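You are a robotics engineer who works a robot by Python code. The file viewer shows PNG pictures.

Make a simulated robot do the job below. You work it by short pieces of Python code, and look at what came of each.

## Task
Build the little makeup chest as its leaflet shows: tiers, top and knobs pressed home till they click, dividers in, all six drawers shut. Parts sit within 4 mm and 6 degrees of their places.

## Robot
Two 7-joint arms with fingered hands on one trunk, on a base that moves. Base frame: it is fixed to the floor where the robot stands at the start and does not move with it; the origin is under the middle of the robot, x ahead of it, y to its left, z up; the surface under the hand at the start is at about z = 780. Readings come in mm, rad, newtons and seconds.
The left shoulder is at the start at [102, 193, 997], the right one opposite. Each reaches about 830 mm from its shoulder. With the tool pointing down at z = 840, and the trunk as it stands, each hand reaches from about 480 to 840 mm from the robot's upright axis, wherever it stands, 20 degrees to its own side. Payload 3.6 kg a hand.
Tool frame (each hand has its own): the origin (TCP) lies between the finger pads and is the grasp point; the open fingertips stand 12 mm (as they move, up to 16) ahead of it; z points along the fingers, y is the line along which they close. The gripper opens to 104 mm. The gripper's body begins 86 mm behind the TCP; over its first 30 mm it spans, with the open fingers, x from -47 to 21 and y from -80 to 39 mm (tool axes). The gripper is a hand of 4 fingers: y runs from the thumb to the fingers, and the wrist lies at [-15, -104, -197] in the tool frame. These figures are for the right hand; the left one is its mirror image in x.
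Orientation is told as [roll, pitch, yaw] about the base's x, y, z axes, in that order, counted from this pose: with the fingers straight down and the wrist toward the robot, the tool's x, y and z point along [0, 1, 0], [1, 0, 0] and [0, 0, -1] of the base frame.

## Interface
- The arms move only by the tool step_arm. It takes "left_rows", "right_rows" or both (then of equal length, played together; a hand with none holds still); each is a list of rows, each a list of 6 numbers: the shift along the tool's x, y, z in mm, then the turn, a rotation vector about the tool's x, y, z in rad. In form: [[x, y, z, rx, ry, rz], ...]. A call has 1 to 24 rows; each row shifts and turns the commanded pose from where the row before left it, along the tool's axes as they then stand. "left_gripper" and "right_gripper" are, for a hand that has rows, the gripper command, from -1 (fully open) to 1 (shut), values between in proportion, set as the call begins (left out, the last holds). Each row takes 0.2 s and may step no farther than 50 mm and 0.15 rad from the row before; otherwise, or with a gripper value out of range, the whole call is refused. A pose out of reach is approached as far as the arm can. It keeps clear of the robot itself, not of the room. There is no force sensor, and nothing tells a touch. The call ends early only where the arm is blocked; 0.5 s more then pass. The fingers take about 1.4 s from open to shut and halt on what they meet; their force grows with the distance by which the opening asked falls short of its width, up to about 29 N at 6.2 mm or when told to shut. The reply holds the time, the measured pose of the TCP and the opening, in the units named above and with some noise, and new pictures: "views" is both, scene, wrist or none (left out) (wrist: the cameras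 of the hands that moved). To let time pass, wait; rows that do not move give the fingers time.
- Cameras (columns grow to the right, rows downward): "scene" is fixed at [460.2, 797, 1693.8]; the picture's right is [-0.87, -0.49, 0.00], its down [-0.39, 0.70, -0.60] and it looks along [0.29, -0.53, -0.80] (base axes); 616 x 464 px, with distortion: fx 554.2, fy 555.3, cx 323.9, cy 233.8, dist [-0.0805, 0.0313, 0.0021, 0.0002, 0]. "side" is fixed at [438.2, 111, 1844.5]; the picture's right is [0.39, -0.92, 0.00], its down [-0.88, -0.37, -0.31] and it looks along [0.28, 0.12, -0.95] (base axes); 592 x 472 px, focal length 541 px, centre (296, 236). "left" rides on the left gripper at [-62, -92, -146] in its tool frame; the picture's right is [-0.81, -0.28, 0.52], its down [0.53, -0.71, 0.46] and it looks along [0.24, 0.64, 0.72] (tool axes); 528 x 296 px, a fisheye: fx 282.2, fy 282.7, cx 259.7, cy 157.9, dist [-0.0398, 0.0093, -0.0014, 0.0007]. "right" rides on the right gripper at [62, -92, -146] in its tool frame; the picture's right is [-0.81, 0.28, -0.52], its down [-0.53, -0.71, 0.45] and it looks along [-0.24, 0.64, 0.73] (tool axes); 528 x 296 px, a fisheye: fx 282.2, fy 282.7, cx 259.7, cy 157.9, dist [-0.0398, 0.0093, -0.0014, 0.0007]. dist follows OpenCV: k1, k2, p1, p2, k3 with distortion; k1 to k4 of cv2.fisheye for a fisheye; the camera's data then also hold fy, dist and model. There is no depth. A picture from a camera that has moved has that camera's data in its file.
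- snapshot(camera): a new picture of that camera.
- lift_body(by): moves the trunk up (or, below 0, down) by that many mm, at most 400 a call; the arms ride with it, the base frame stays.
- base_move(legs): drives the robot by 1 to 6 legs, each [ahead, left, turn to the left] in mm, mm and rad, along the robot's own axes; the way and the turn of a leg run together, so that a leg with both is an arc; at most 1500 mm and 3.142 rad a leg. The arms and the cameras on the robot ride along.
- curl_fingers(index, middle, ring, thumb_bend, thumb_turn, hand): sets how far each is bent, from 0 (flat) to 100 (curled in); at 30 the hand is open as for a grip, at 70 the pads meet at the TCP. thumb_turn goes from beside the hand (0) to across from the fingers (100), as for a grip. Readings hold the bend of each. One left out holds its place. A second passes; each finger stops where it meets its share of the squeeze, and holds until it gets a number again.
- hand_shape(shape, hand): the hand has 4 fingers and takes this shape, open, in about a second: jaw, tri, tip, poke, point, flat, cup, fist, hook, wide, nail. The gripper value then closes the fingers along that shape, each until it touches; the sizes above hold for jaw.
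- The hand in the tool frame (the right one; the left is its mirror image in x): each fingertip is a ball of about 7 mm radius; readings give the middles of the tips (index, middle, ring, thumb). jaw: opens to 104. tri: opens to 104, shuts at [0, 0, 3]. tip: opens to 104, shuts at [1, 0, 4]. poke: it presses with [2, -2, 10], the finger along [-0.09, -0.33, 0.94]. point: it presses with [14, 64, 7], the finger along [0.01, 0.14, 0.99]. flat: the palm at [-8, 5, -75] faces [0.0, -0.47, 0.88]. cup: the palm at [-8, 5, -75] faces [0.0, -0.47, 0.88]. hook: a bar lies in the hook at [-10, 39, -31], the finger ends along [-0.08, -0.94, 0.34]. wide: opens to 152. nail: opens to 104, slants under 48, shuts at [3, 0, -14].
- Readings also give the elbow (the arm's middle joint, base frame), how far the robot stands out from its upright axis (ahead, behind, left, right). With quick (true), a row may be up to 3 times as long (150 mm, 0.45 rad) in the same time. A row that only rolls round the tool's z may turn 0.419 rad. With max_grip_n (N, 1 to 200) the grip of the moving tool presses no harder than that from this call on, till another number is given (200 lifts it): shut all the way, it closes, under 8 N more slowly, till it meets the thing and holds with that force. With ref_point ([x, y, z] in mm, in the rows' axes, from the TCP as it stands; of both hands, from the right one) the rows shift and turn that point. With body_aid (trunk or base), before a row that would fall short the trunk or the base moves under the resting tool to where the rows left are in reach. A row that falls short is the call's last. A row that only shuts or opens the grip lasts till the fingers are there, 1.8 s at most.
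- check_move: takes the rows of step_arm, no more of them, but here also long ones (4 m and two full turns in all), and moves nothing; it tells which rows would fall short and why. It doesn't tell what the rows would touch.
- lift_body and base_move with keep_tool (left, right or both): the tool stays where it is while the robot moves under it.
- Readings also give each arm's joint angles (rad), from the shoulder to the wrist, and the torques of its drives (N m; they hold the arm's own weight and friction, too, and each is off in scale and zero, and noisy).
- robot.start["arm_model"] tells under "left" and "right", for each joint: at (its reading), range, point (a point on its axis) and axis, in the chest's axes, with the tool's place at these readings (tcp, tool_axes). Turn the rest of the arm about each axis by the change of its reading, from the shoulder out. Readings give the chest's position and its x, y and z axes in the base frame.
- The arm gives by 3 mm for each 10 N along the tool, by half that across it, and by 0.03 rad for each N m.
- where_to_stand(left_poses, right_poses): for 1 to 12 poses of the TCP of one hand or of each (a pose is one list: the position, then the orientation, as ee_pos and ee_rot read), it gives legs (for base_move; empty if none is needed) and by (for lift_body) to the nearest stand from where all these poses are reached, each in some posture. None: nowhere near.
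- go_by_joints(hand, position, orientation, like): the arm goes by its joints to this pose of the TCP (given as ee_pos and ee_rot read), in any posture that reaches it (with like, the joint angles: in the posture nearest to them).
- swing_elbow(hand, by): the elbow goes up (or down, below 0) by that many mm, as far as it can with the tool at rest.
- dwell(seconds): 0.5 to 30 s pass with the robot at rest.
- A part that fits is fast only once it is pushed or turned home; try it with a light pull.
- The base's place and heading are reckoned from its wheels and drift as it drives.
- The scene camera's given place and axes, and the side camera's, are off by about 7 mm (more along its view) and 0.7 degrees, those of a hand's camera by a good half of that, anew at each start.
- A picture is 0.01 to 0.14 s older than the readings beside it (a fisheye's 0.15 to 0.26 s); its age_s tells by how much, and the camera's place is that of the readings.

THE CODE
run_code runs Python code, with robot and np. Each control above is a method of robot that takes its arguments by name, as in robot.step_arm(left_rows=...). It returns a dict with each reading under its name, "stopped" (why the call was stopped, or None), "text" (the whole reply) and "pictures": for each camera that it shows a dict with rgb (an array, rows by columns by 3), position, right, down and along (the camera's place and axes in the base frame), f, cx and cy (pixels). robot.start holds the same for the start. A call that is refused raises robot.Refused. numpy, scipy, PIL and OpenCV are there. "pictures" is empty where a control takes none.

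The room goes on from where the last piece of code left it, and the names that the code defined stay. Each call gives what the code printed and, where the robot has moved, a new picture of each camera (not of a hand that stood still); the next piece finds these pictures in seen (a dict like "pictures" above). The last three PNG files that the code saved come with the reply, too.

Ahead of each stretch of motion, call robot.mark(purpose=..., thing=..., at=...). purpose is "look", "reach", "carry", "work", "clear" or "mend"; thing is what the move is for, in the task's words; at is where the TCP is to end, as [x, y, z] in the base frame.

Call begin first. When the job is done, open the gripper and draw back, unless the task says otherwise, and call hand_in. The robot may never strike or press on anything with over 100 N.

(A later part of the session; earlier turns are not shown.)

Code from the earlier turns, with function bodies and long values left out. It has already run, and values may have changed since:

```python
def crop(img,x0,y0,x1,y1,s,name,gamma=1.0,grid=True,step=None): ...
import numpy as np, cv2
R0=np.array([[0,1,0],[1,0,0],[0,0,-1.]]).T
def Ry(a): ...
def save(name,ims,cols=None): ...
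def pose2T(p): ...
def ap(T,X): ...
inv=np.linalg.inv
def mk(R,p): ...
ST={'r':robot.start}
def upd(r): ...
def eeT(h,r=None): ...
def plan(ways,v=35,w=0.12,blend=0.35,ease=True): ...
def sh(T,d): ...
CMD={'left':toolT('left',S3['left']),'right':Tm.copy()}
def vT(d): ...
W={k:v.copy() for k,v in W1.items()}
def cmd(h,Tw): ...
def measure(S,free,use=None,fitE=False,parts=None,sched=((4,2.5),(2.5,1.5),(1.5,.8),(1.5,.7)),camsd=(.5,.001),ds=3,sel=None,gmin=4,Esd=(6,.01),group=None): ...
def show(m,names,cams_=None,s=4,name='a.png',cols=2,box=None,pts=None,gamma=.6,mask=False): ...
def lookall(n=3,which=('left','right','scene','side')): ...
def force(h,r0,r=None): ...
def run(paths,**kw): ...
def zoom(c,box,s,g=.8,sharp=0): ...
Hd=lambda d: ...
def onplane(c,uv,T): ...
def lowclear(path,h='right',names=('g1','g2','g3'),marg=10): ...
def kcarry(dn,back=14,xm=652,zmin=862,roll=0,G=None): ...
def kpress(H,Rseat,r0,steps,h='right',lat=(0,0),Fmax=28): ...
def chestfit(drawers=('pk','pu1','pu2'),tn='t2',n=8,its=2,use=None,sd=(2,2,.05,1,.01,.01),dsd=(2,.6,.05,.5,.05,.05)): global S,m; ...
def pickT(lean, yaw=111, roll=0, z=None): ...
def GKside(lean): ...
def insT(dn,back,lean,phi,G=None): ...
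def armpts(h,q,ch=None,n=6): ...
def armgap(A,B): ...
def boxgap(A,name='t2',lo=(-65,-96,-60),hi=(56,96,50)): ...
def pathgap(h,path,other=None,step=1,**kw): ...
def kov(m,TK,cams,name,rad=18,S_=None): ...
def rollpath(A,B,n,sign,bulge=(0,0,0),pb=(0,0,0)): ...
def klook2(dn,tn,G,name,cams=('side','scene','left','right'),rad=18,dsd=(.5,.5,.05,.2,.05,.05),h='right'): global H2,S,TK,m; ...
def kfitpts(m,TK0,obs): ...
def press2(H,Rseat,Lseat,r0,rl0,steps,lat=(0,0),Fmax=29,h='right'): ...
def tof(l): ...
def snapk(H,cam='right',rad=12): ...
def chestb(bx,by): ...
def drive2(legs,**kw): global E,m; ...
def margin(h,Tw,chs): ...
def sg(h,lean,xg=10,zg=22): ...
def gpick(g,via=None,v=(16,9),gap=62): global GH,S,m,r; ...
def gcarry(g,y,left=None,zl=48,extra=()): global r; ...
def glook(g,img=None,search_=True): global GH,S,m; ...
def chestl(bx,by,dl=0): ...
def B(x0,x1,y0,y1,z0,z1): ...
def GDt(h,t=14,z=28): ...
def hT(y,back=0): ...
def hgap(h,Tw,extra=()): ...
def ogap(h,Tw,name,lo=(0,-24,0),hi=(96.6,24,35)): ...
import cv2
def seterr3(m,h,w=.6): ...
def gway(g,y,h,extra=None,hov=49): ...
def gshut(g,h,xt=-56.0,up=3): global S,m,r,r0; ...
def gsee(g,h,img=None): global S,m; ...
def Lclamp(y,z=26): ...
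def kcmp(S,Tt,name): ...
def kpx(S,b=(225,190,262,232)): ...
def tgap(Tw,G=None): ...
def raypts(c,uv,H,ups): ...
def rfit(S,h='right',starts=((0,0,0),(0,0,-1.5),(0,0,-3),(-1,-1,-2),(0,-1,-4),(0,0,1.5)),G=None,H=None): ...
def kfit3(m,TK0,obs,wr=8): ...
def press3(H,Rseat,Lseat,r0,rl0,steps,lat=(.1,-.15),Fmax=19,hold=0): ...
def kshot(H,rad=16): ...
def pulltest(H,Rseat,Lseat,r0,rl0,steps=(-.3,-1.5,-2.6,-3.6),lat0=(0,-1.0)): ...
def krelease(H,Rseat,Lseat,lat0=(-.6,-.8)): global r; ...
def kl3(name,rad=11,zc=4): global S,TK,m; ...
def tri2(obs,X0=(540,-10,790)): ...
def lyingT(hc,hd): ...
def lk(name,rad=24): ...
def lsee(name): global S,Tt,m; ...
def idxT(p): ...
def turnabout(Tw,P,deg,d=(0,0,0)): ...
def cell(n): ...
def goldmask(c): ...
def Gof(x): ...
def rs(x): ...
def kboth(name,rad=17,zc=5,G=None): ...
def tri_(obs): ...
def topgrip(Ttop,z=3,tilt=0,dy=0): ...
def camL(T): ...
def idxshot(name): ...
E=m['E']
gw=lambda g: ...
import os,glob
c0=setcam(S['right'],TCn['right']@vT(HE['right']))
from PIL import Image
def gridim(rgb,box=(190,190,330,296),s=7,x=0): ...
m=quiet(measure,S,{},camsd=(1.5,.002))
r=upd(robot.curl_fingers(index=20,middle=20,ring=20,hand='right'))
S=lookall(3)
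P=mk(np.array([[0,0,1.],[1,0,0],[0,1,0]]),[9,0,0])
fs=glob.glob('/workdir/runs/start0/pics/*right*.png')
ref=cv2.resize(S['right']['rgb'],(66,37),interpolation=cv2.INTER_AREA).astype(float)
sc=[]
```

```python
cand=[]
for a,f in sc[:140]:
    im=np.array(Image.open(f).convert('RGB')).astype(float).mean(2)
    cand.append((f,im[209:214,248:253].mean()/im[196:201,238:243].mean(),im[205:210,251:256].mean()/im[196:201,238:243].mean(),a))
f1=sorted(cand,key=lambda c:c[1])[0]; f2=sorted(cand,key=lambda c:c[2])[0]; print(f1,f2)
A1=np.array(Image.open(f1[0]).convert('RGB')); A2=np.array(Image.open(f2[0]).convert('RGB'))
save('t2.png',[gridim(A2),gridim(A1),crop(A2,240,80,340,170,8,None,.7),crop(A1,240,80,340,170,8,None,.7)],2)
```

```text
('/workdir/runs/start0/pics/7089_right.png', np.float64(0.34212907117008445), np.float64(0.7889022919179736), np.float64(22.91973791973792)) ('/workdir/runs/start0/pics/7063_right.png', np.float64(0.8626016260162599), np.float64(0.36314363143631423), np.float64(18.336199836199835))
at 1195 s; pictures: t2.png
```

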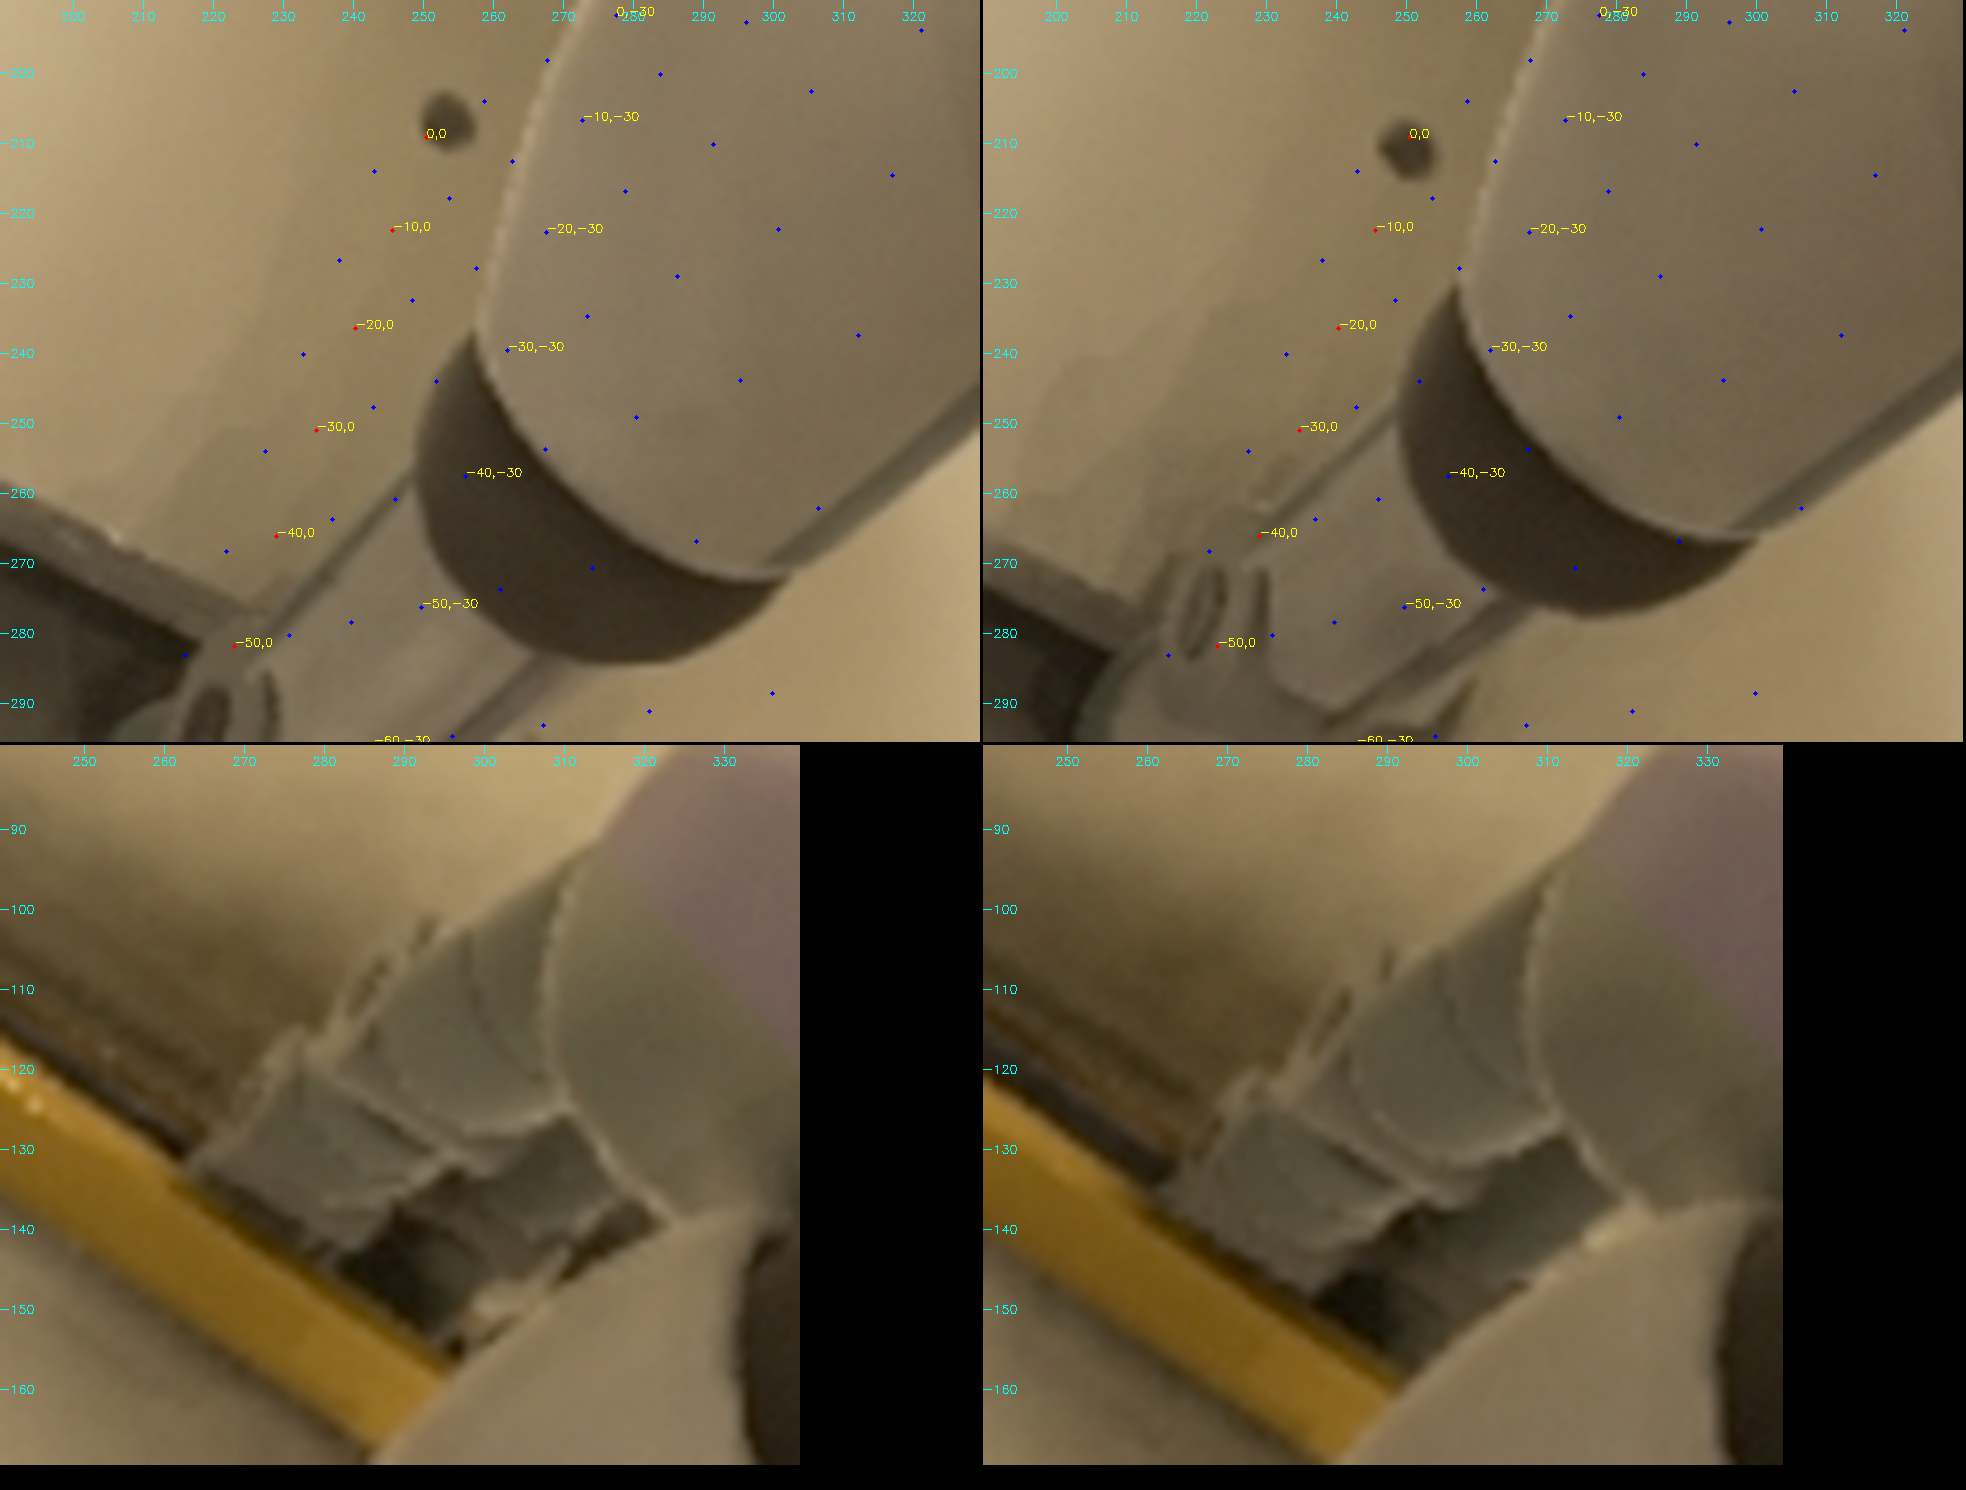

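View /workdir/runs/start0/t2.png

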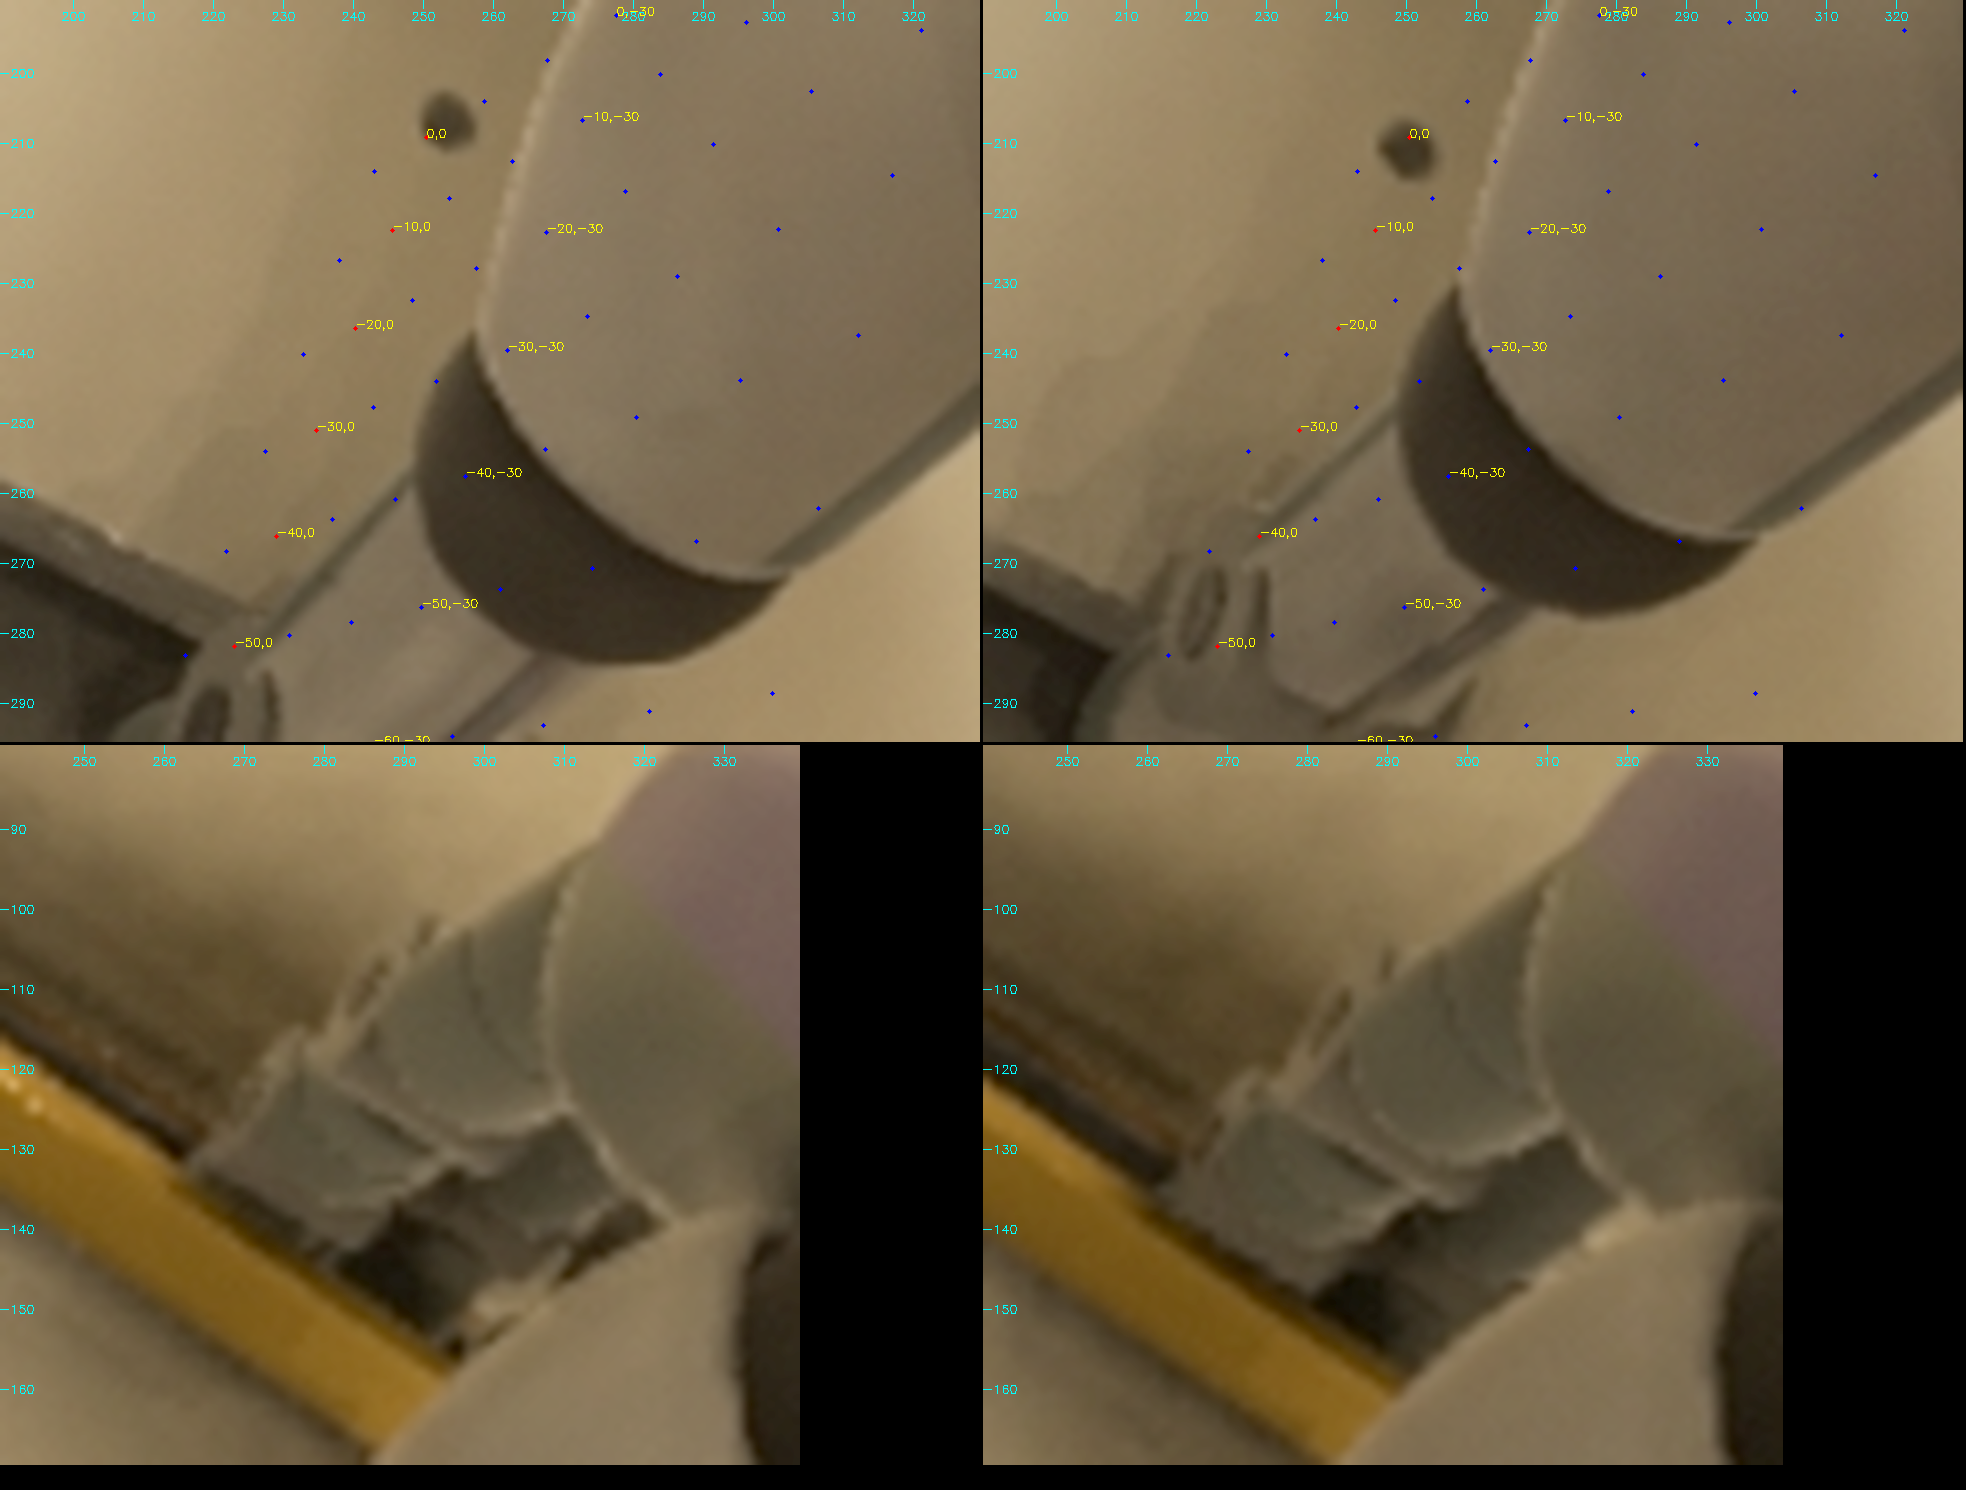

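```python
seterr3(m,'right'); TT=pose2T(W['top'])
Tg=TT@mk(Ry(np.radians(-.5))@R0,[-10,0,10.6])
ft=np.array(ST['r']['right_fingertips']); print(ap(inv(TT)@Tg,ft).round(1).tolist())
p=plan({'right':[cmd('right',sh(Tg,[0,0,17]))]},v=8,w=.04)
r=run(p,hold=2,show=False,max_grip_n=11); r0=r; ft=np.array(r['right_fingertips']); print(r['right_shape'],ft.tolist())
S=lookall(6); m=measure(S,{'top':[1,1,.05,.5,.01,.01]},camsd=(1.5,.002)); TT=pose2T(m['W']['top'])
print('cam',ap(inv(TT)@m['tools']['right'],ft).round(1).tolist()); print('ee',ap(inv(TT)@E@eeT('right'),ft).round(1).tolist())
```

```text
[[62.5, 8.3, 15.7], [63.9, -10.8, 9.7], [63.2, -29.3, 16.1], [-59.5, -0.5, 7.7]]
fingers [[8.3, 72.5, -4.5], [-10.8, 76.0, 1.3], [-29.3, 73.2, -4.9], [-1.6, -61.7, 0.3]]
n 5590 med 0.205
top [1017.15  170.26  785.04   -0.15    0.      0.  ] d [0.12 0.15 0.   0.05 0.   0.  ] sd [0.23 0.3  0.05 0.13 0.01 0.01]
cams {'left': [0.67, 0.07, 1.57, 0.09, -0.09, 0.06], 'right': [1.95, 1.17, -2.04, 0.01, 0.06, -0.01], 'scene': [0.02, 0.12, -0.17, -0.0, 0.0, -0.01], 'side': [-0.03, -0.01, -0.17, 0.01, -0.0, 0.01]} E [-0. -0. -0.]
cam [[60.2, 7.2, 36.3], [63.7, -11.9, 30.5], [60.8, -30.4, 36.7], [-73.9, -2.4, 29.8]]
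ee [[61.3, 8.3, 33.3], [64.8, -10.8, 27.5], [61.9, -29.3, 33.7], [-72.8, -1.3, 27.1]]
at 1197 s; pictures: scene, right, side
```

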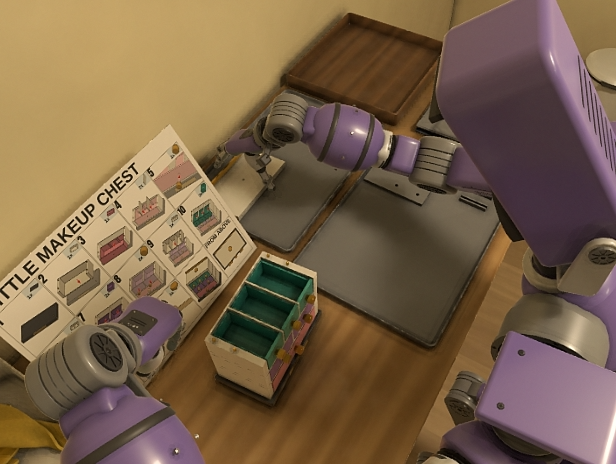

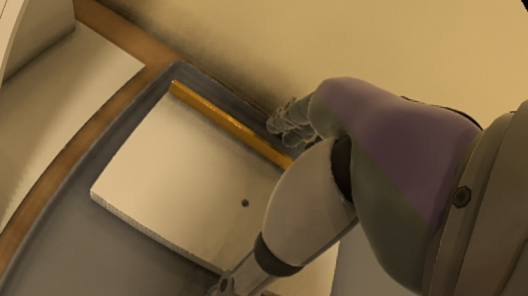

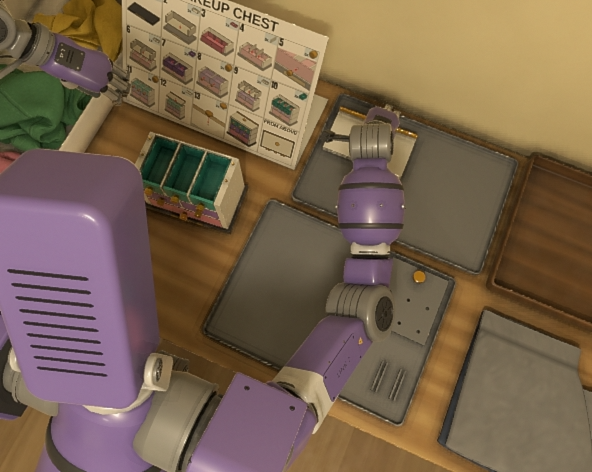

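```python
r=run(plan({'right':[sh(CMD['right'],[2,.8,-15.4])]},v=5),hold=2,show=False); print(force('right',r0)); ft=np.array(r['right_fingertips']); print(ft.tolist(),r['right_bend'])
S=lookall(6); m=measure(S,{'top':[1,1,.05,.5,.01,.01]},camsd=(1.5,.002)); TT=pose2T(m['W']['top'])
print('cam',ap(inv(TT)@m['tools']['right'],ft).round(1).tolist()); print('ee',ap(inv(TT)@E@eeT('right'),ft).round(1).tolist())
show(m,['top'],s=3,name='t1.png',cols=1,cams_=['right'])
```

```text
[-0.26 -0.14  0.4 ]
[[8.3, 72.5, -4.5], [-10.8, 76.0, 1.3], [-29.3, 73.2, -4.9], [-1.1, -60.6, 0.1]] [20.0, 20.0, 20.0, 11.0, 100.0]
n 5524 med 0.205
top [1017.1   170.12  785.04   -0.13    0.      0.  ] d [ 0.07  0.01  0.01  0.07 -0.    0.  ] sd [0.24 0.31 0.05 0.13 0.01 0.01]
cams {'left': [0.66, 0.04, 1.56, 0.08, -0.08, 0.06], 'right': [-1.46, 1.15, 1.67, -0.01, -0.01, -0.01], 'scene': [0.03, 0.1, -0.13, -0.0, -0.0, -0.01], 'side': [-0.03, -0.01, -0.17, 0.01, -0.0, 0.02]} E [ 0. -0. -0.]
cam [[63.9, 8.8, 16.9], [67.4, -10.3, 11.1], [64.5, -28.8, 17.3], [-69.2, -0.2, 10.9]]
ee [[64.8, 8.8, 18.5], [68.3, -10.3, 12.7], [65.4, -28.8, 18.9], [-68.3, -0.2, 12.6]]
at 1198 s; pictures: scene, right, side, t1.png
```

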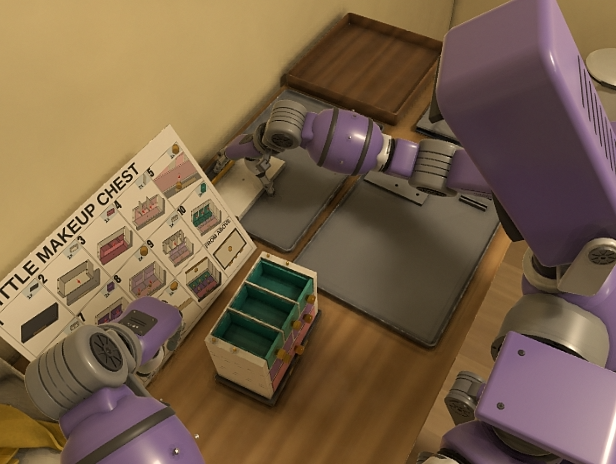

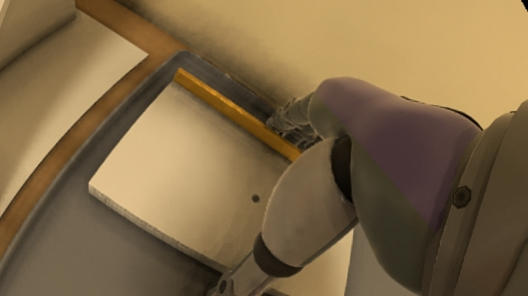

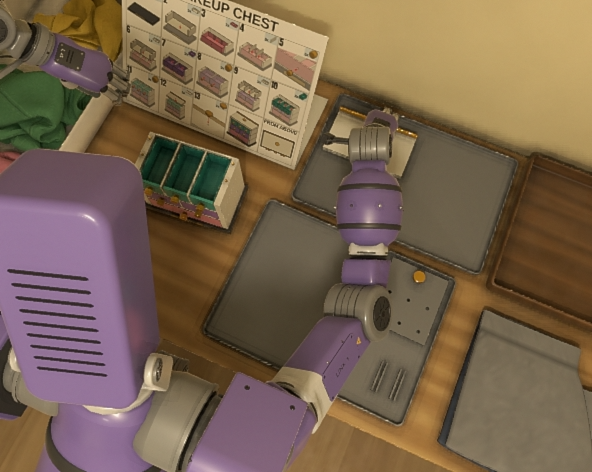

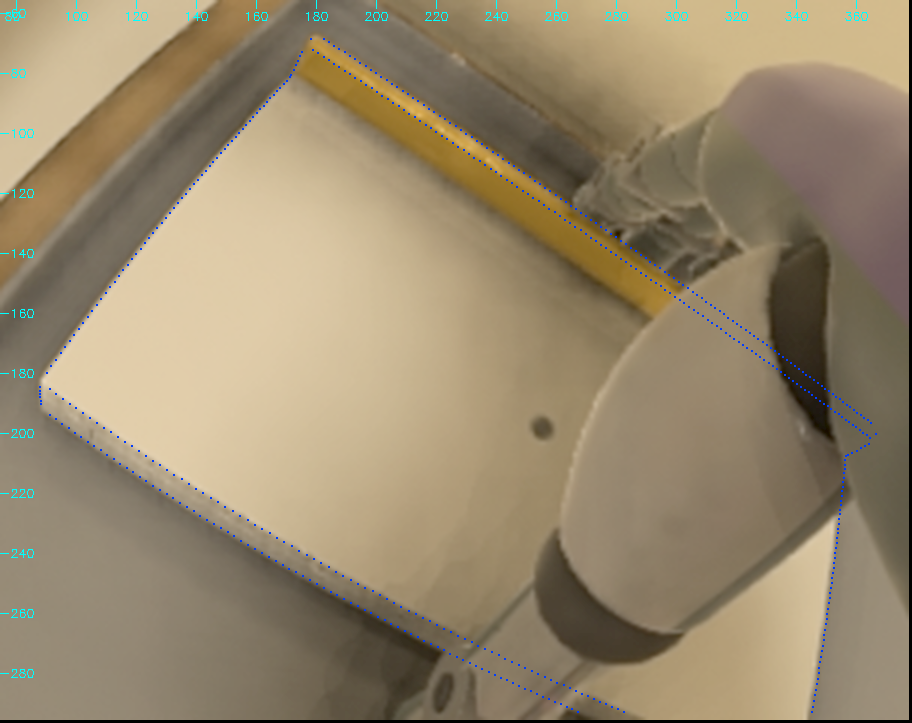

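```python
r=upd(robot.curl_fingers(index=24,middle=26,ring=25,thumb_bend=55,thumb_turn=100,hand='right')); ft=np.array(r['right_fingertips']); print(r['t'],ft.tolist(),r['right_bend'],r['right_finger_gap'],force('right',r0))
S=lookall(6); m=measure(S,{'top':[3,2,1,1,1,1]},camsd=(1.5,.002)); TT=pose2T(m['W']['top']); ft=np.array(S['r']['right_fingertips']); print(S['r']['t'],ft.tolist())
print('cam',ap(inv(TT)@m['tools']['right'],ft).round(1).tolist())
save('t2.png',[gridim(S['right']['rgb']),crop(S['right']['rgb'],240,80,340,170,8,None,.7)],2)
```

```text
1199.5 [[5.8, 65.9, -1.0], [-10.9, 65.7, 2.8], [-28.2, 66.8, -2.0], [-3.5, -49.3, 3.7]] [26.0, 26.0, 25.0, 34.0, 100.0] 101.3 [-0.68 -0.27 -0.93]
n 5506 med 0.205
top [1015.59  170.09  785.74   -0.1    -0.05    0.36] d [-1.44 -0.03  0.7   0.1  -0.05  0.36] sd [0.41 0.35 0.52 0.16 0.32 0.25]
cams {'left': [0.72, 0.12, 1.52, 0.09, -0.08, 0.07], 'right': [-1.1, 1.09, 0.27, 0.0, -0.0, 0.01], 'scene': [0.05, 0.12, -0.16, -0.0, -0.0, -0.01], 'side': [-0.02, -0.01, -0.15, 0.01, -0.0, 0.02]} E [-0. -0. -0.]
1199.5 [[5.8, 65.9, -1.0], [-10.9, 65.7, 2.8], [-28.2, 66.8, -2.0], [-3.5, -49.3, 3.7]]
cam [[58.2, 6.6, 13.9], [58.0, -10.1, 10.2], [59.0, -27.4, 15.1], [-56.9, -2.4, 8.0]]
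at 1199 s; pictures: scene, right, side, t2.png
```

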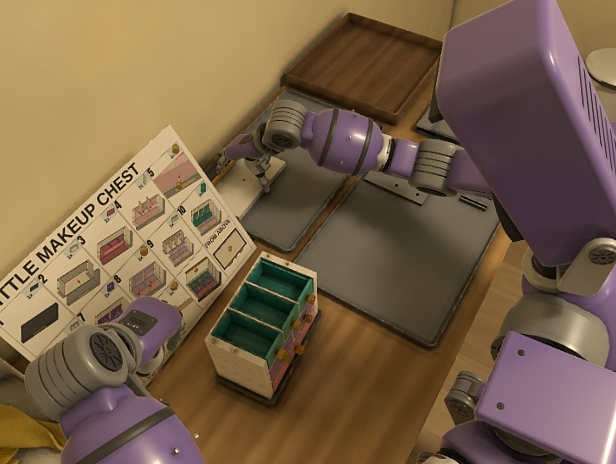

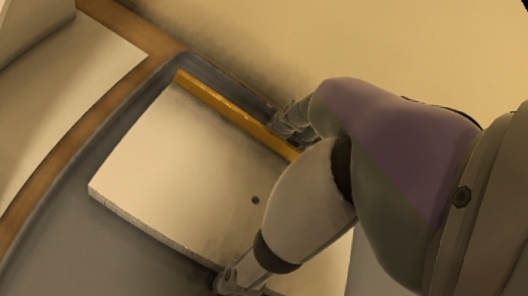

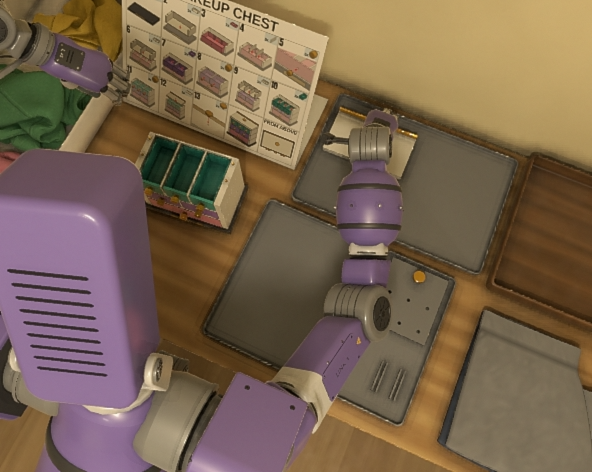

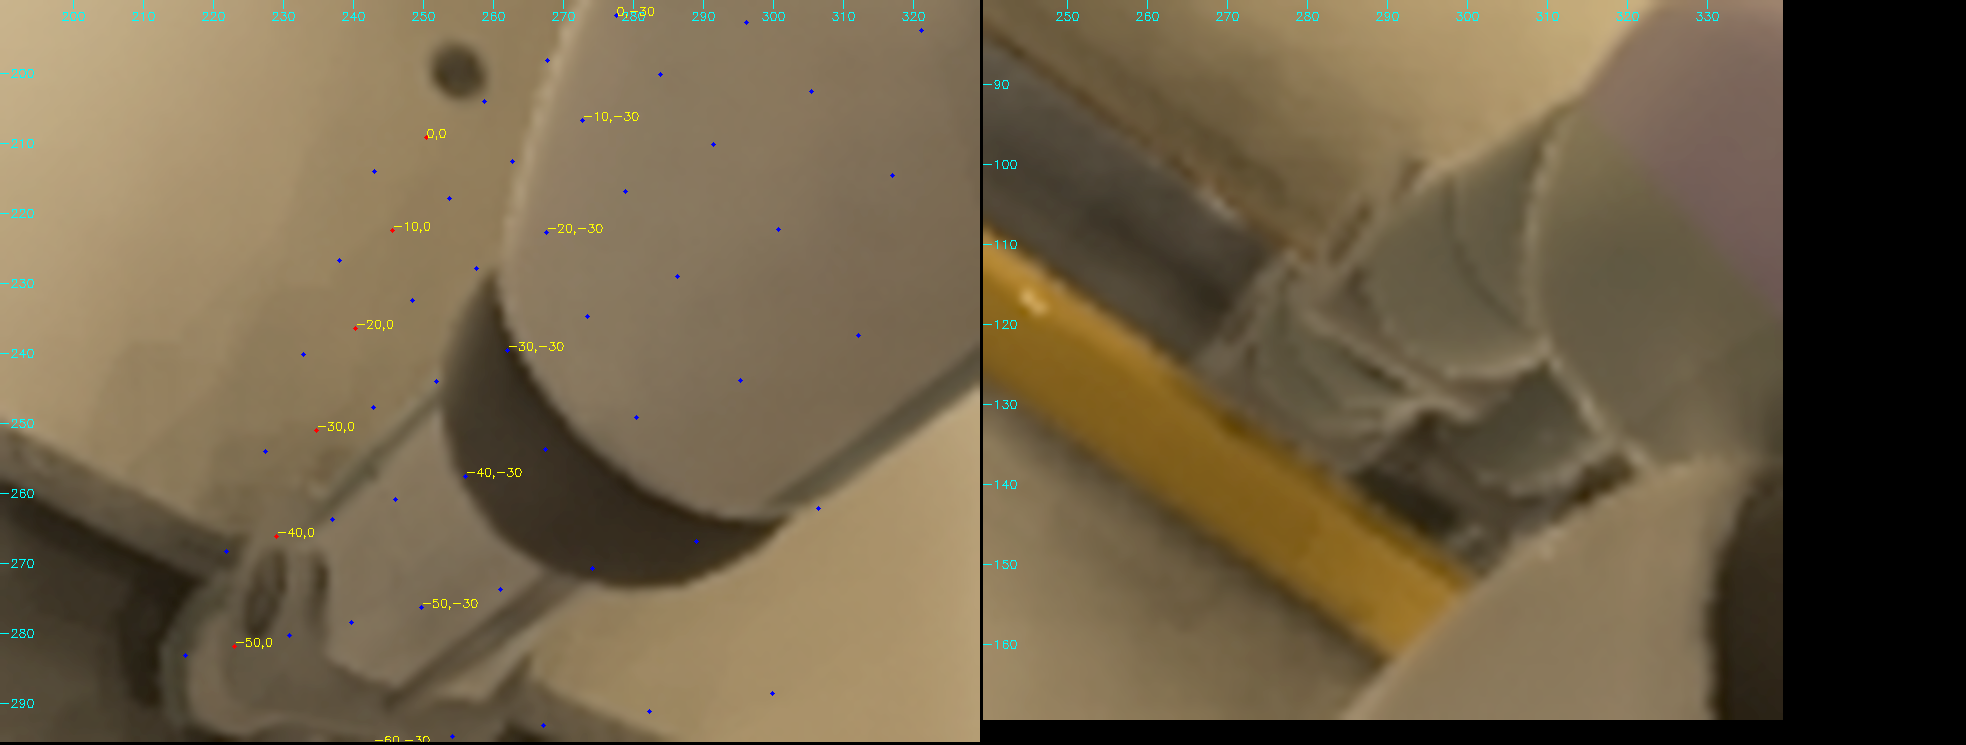

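```python
r=run({'right':[CMD['right']]*3},show=False); ft=np.array(r['right_fingertips']); print(r['t'],ft.tolist(),r['right_bend'],r['right_finger_gap'],force('right',r0))
S=lookall(6); m=measure(S,{'top':[3,2,.1,1,.1,.1]},camsd=(1.5,.002)); TT=pose2T(m['W']['top'])
print('cam',ap(inv(TT)@m['tools']['right'],ft).round(1).tolist())
save('t1.png',[gridim(S['right']['rgb']),crop(S['right']['rgb'],240,80,340,170,8,None,.7)],2)
```

```text
1200.2 [[6.9, 66.8, -0.1], [-10.9, 65.7, 2.8], [-28.2, 66.8, -2.0], [-4.0, -50.1, 2.4]] [23.0, 26.0, 25.0, 37.0, 99.0] 102.4 [-3.1  -0.01 -1.6 ]
n 5495 med 0.205
top [1015.15  169.92  785.05   -0.13   -0.      0.01] d [-1.88 -0.2   0.02  0.07 -0.    0.01] sd [0.25 0.31 0.1  0.13 0.1  0.09]
cams {'left': [0.48, 0.15, 1.64, 0.1, -0.06, 0.07], 'right': [-1.31, -0.26, 0.82, 0.02, -0.01, -0.01], 'scene': [0.02, 0.1, -0.13, -0.0, 0.0, -0.01], 'side': [-0.03, 0.0, -0.18, 0.01, -0.0, 0.01]} E [ 0.  0. -0.]
cam [[60.7, 7.6, 14.2], [59.6, -10.2, 11.2], [60.5, -27.5, 16.0], [-56.2, -2.8, 9.3]]
at 1200 s; pictures: scene, side, t1.png
```

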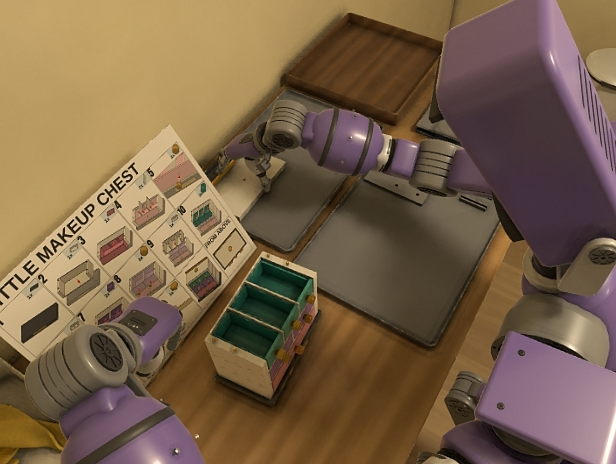

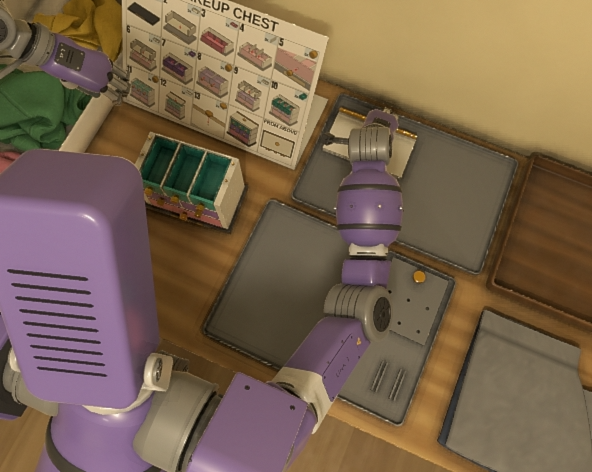

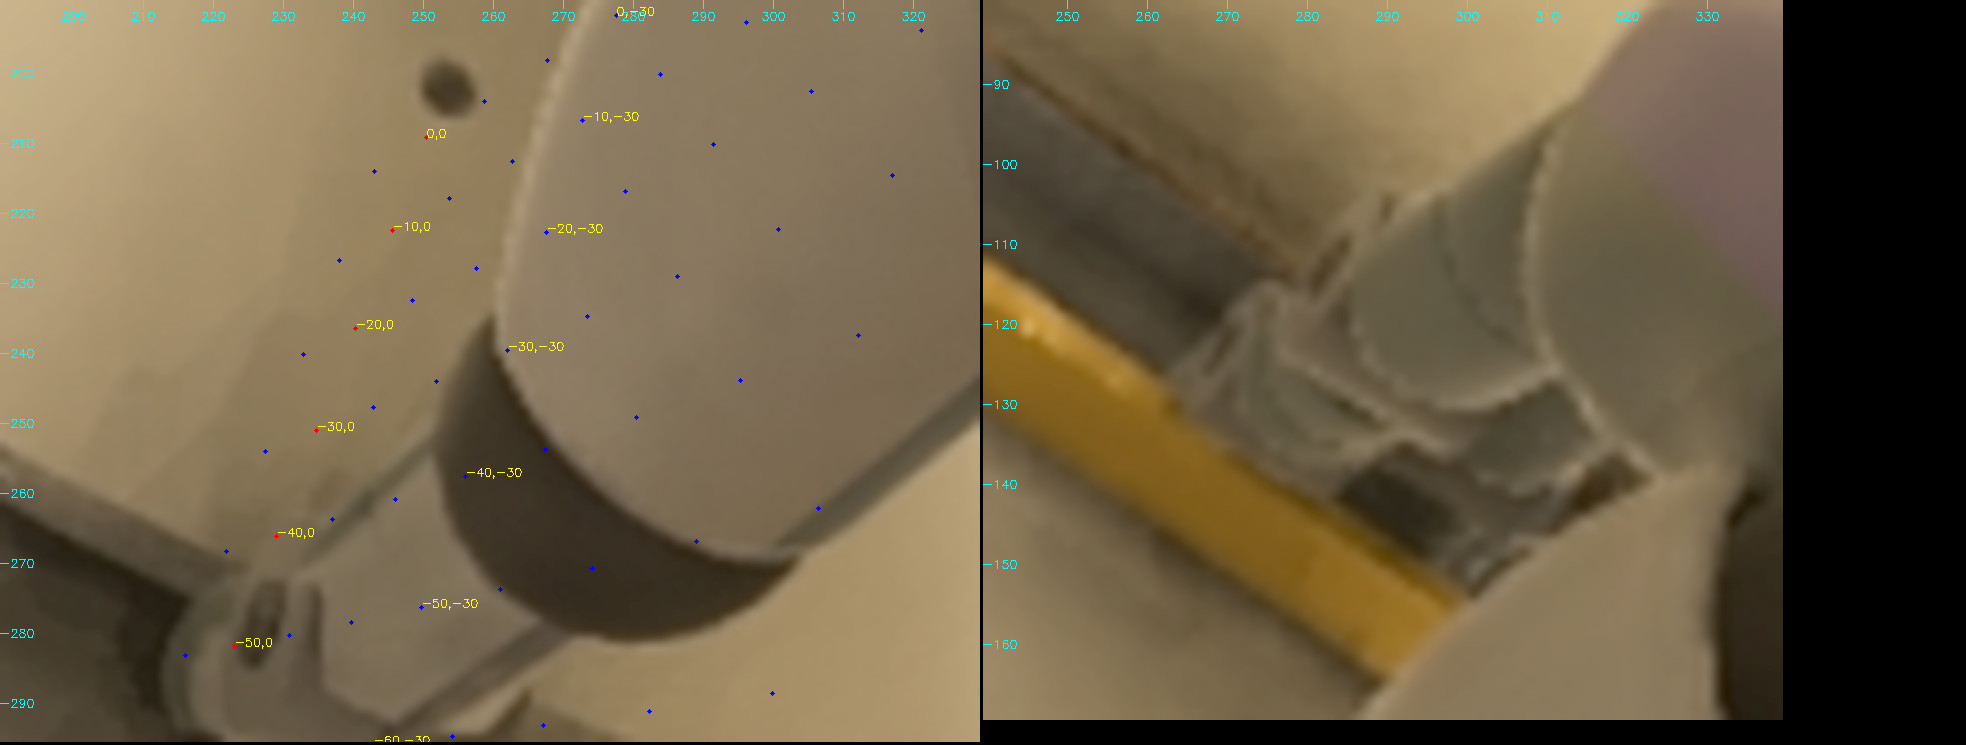

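```python
r=upd(robot.curl_fingers(index=33,middle=37,ring=37,thumb_bend=55,hand='right')); ft=np.array(r['right_fingertips']); print(r['t'],ft.tolist(),r['right_bend'],r['right_finger_gap'],force('right',r0))
S=lookall(6); m=measure(S,{'top':[3,2,.1,1,.1,.1]},camsd=(1.5,.002)); TT=pose2T(m['W']['top'])
print('cam',ap(inv(TT)@m['tools']['right'],ft).round(1).tolist())
save('t2.png',[gridim(S['right']['rgb']),crop(S['right']['rgb'],240,80,340,170,8,None,.7)],2)
```

```text
1201.2 [[7.3, 64.4, 0.0], [-11.9, 59.8, 5.2], [-27.8, 59.6, -0.1], [-4.2, -50.8, 2.1]] [25.0, 30.0, 30.0, 38.0, 100.0] 101.7 [-2.14 -0.61 -3.06]
n 5454 med 0.21
top [1013.83  169.44  785.05    0.11   -0.02    0.02] d [-3.2  -0.67  0.01  0.31 -0.02  0.02] sd [0.31 0.31 0.1  0.16 0.1  0.09]
cams {'left': [0.77, 0.02, 1.54, 0.06, -0.1, 0.03], 'right': [-2.54, 1.53, -0.3, -0.05, -0.04, 0.02], 'scene': [0.02, 0.1, -0.13, -0.0, 0.0, -0.01], 'side': [-0.03, 0.01, -0.19, 0.01, -0.0, 0.01]} E [-0.  0. -0.]
cam [[56.8, 8.9, 13.1], [52.1, -10.3, 7.8], [51.7, -26.2, 13.0], [-58.5, -1.6, 8.8]]
at 1201 s; pictures: scene, side, t2.png
```

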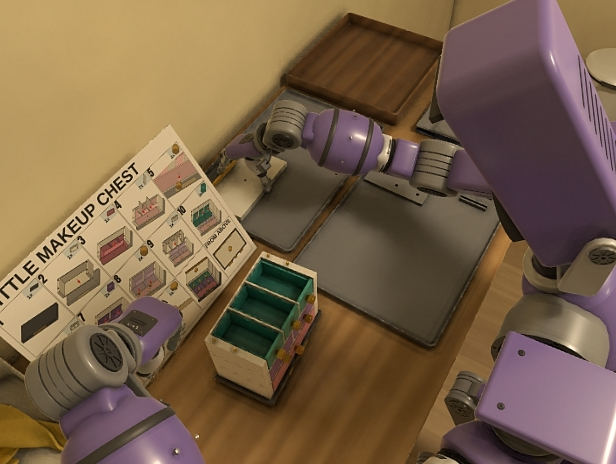

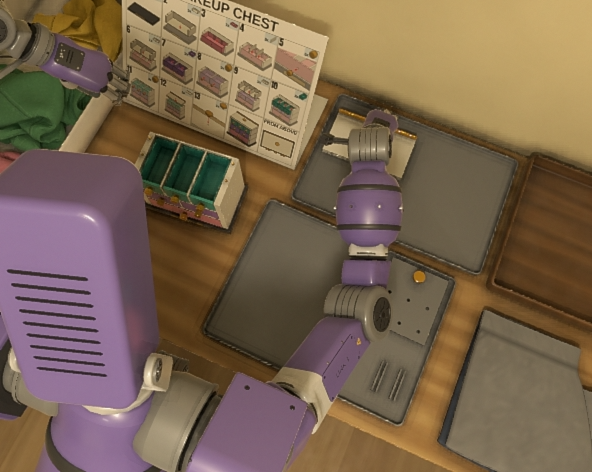

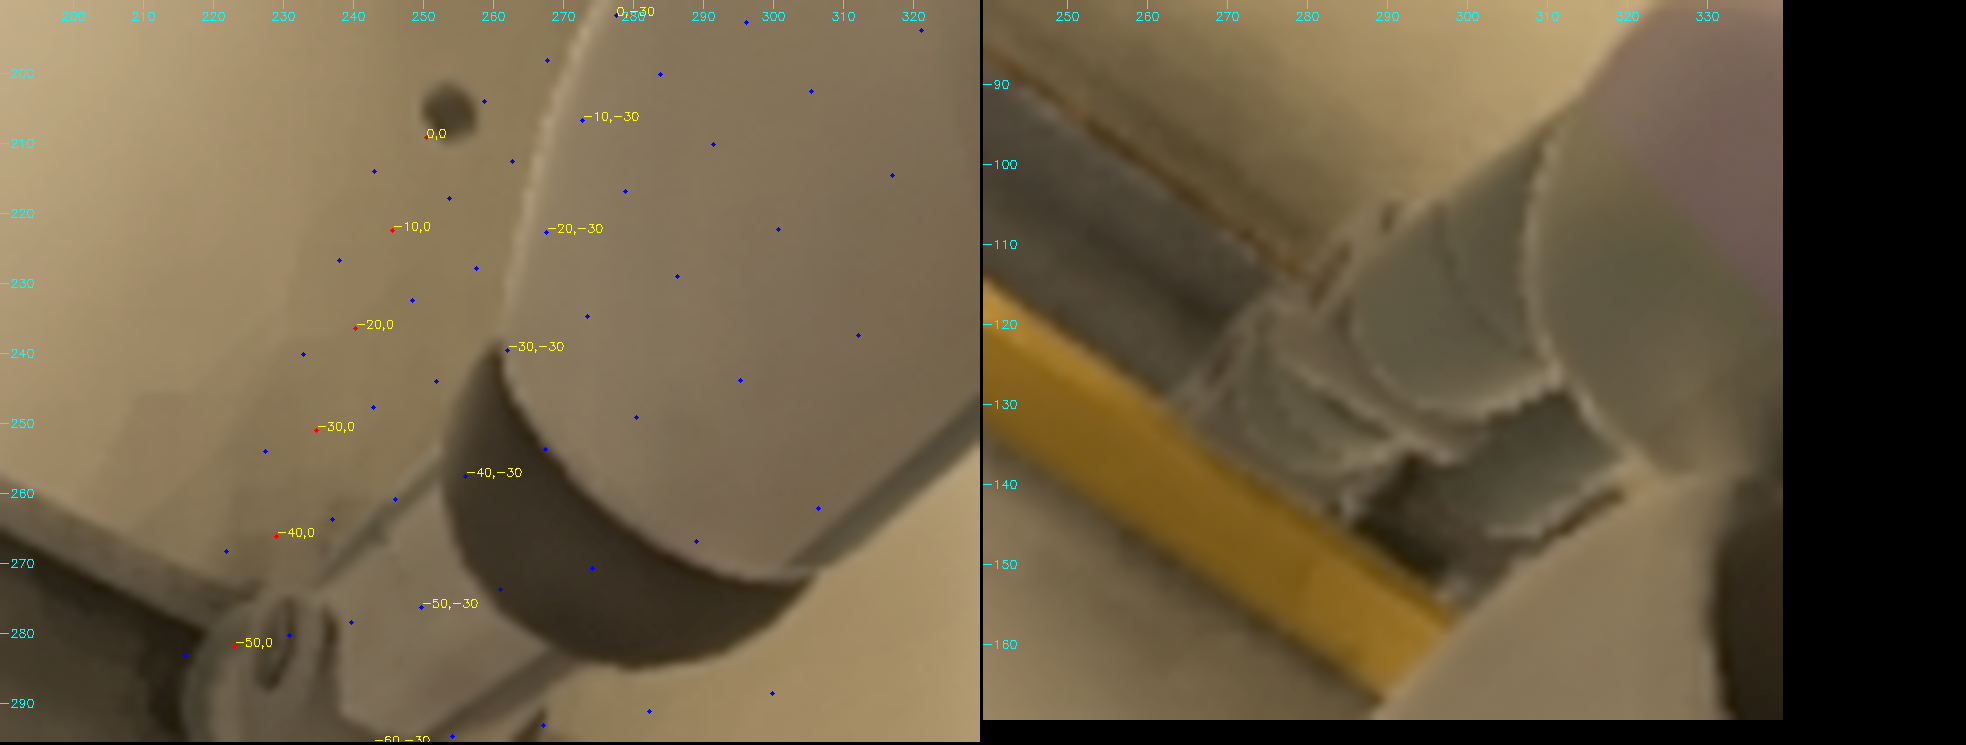

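```python
S_pre=S; C=CMD['right']
r=run(plan({'right':[sh(C,[0,0,9])]},v=3),hold=3,show=False); ft=np.array(r['right_fingertips']); print(r['t'],ft.tolist(),r['right_bend'],r['right_finger_gap'],force('right',r0))
S=lookall(6)
save('t1.png',[crop(S_pre['right']['rgb'],70,50,330,296,3,None,.7),crop(S['right']['rgb'],70,50,330,296,3,None,.7),zoom(S_pre['scene'],(200,110,300,220),7,.7,.5),zoom(S['scene'],(200,110,300,220),7,.7,.5)],2)
```

```text
1202.6 [[6.8, 61.7, 0.5], [-12.1, 58.4, 4.8], [-27.8, 59.6, -0.1], [-6.9, -50.8, 1.4]] [28.0, 30.0, 30.0, 42.0, 100.0] 99.2 [-0.23 -0.48  3.06]
at 1203 s; pictures: scene, right, side, t1.png
```

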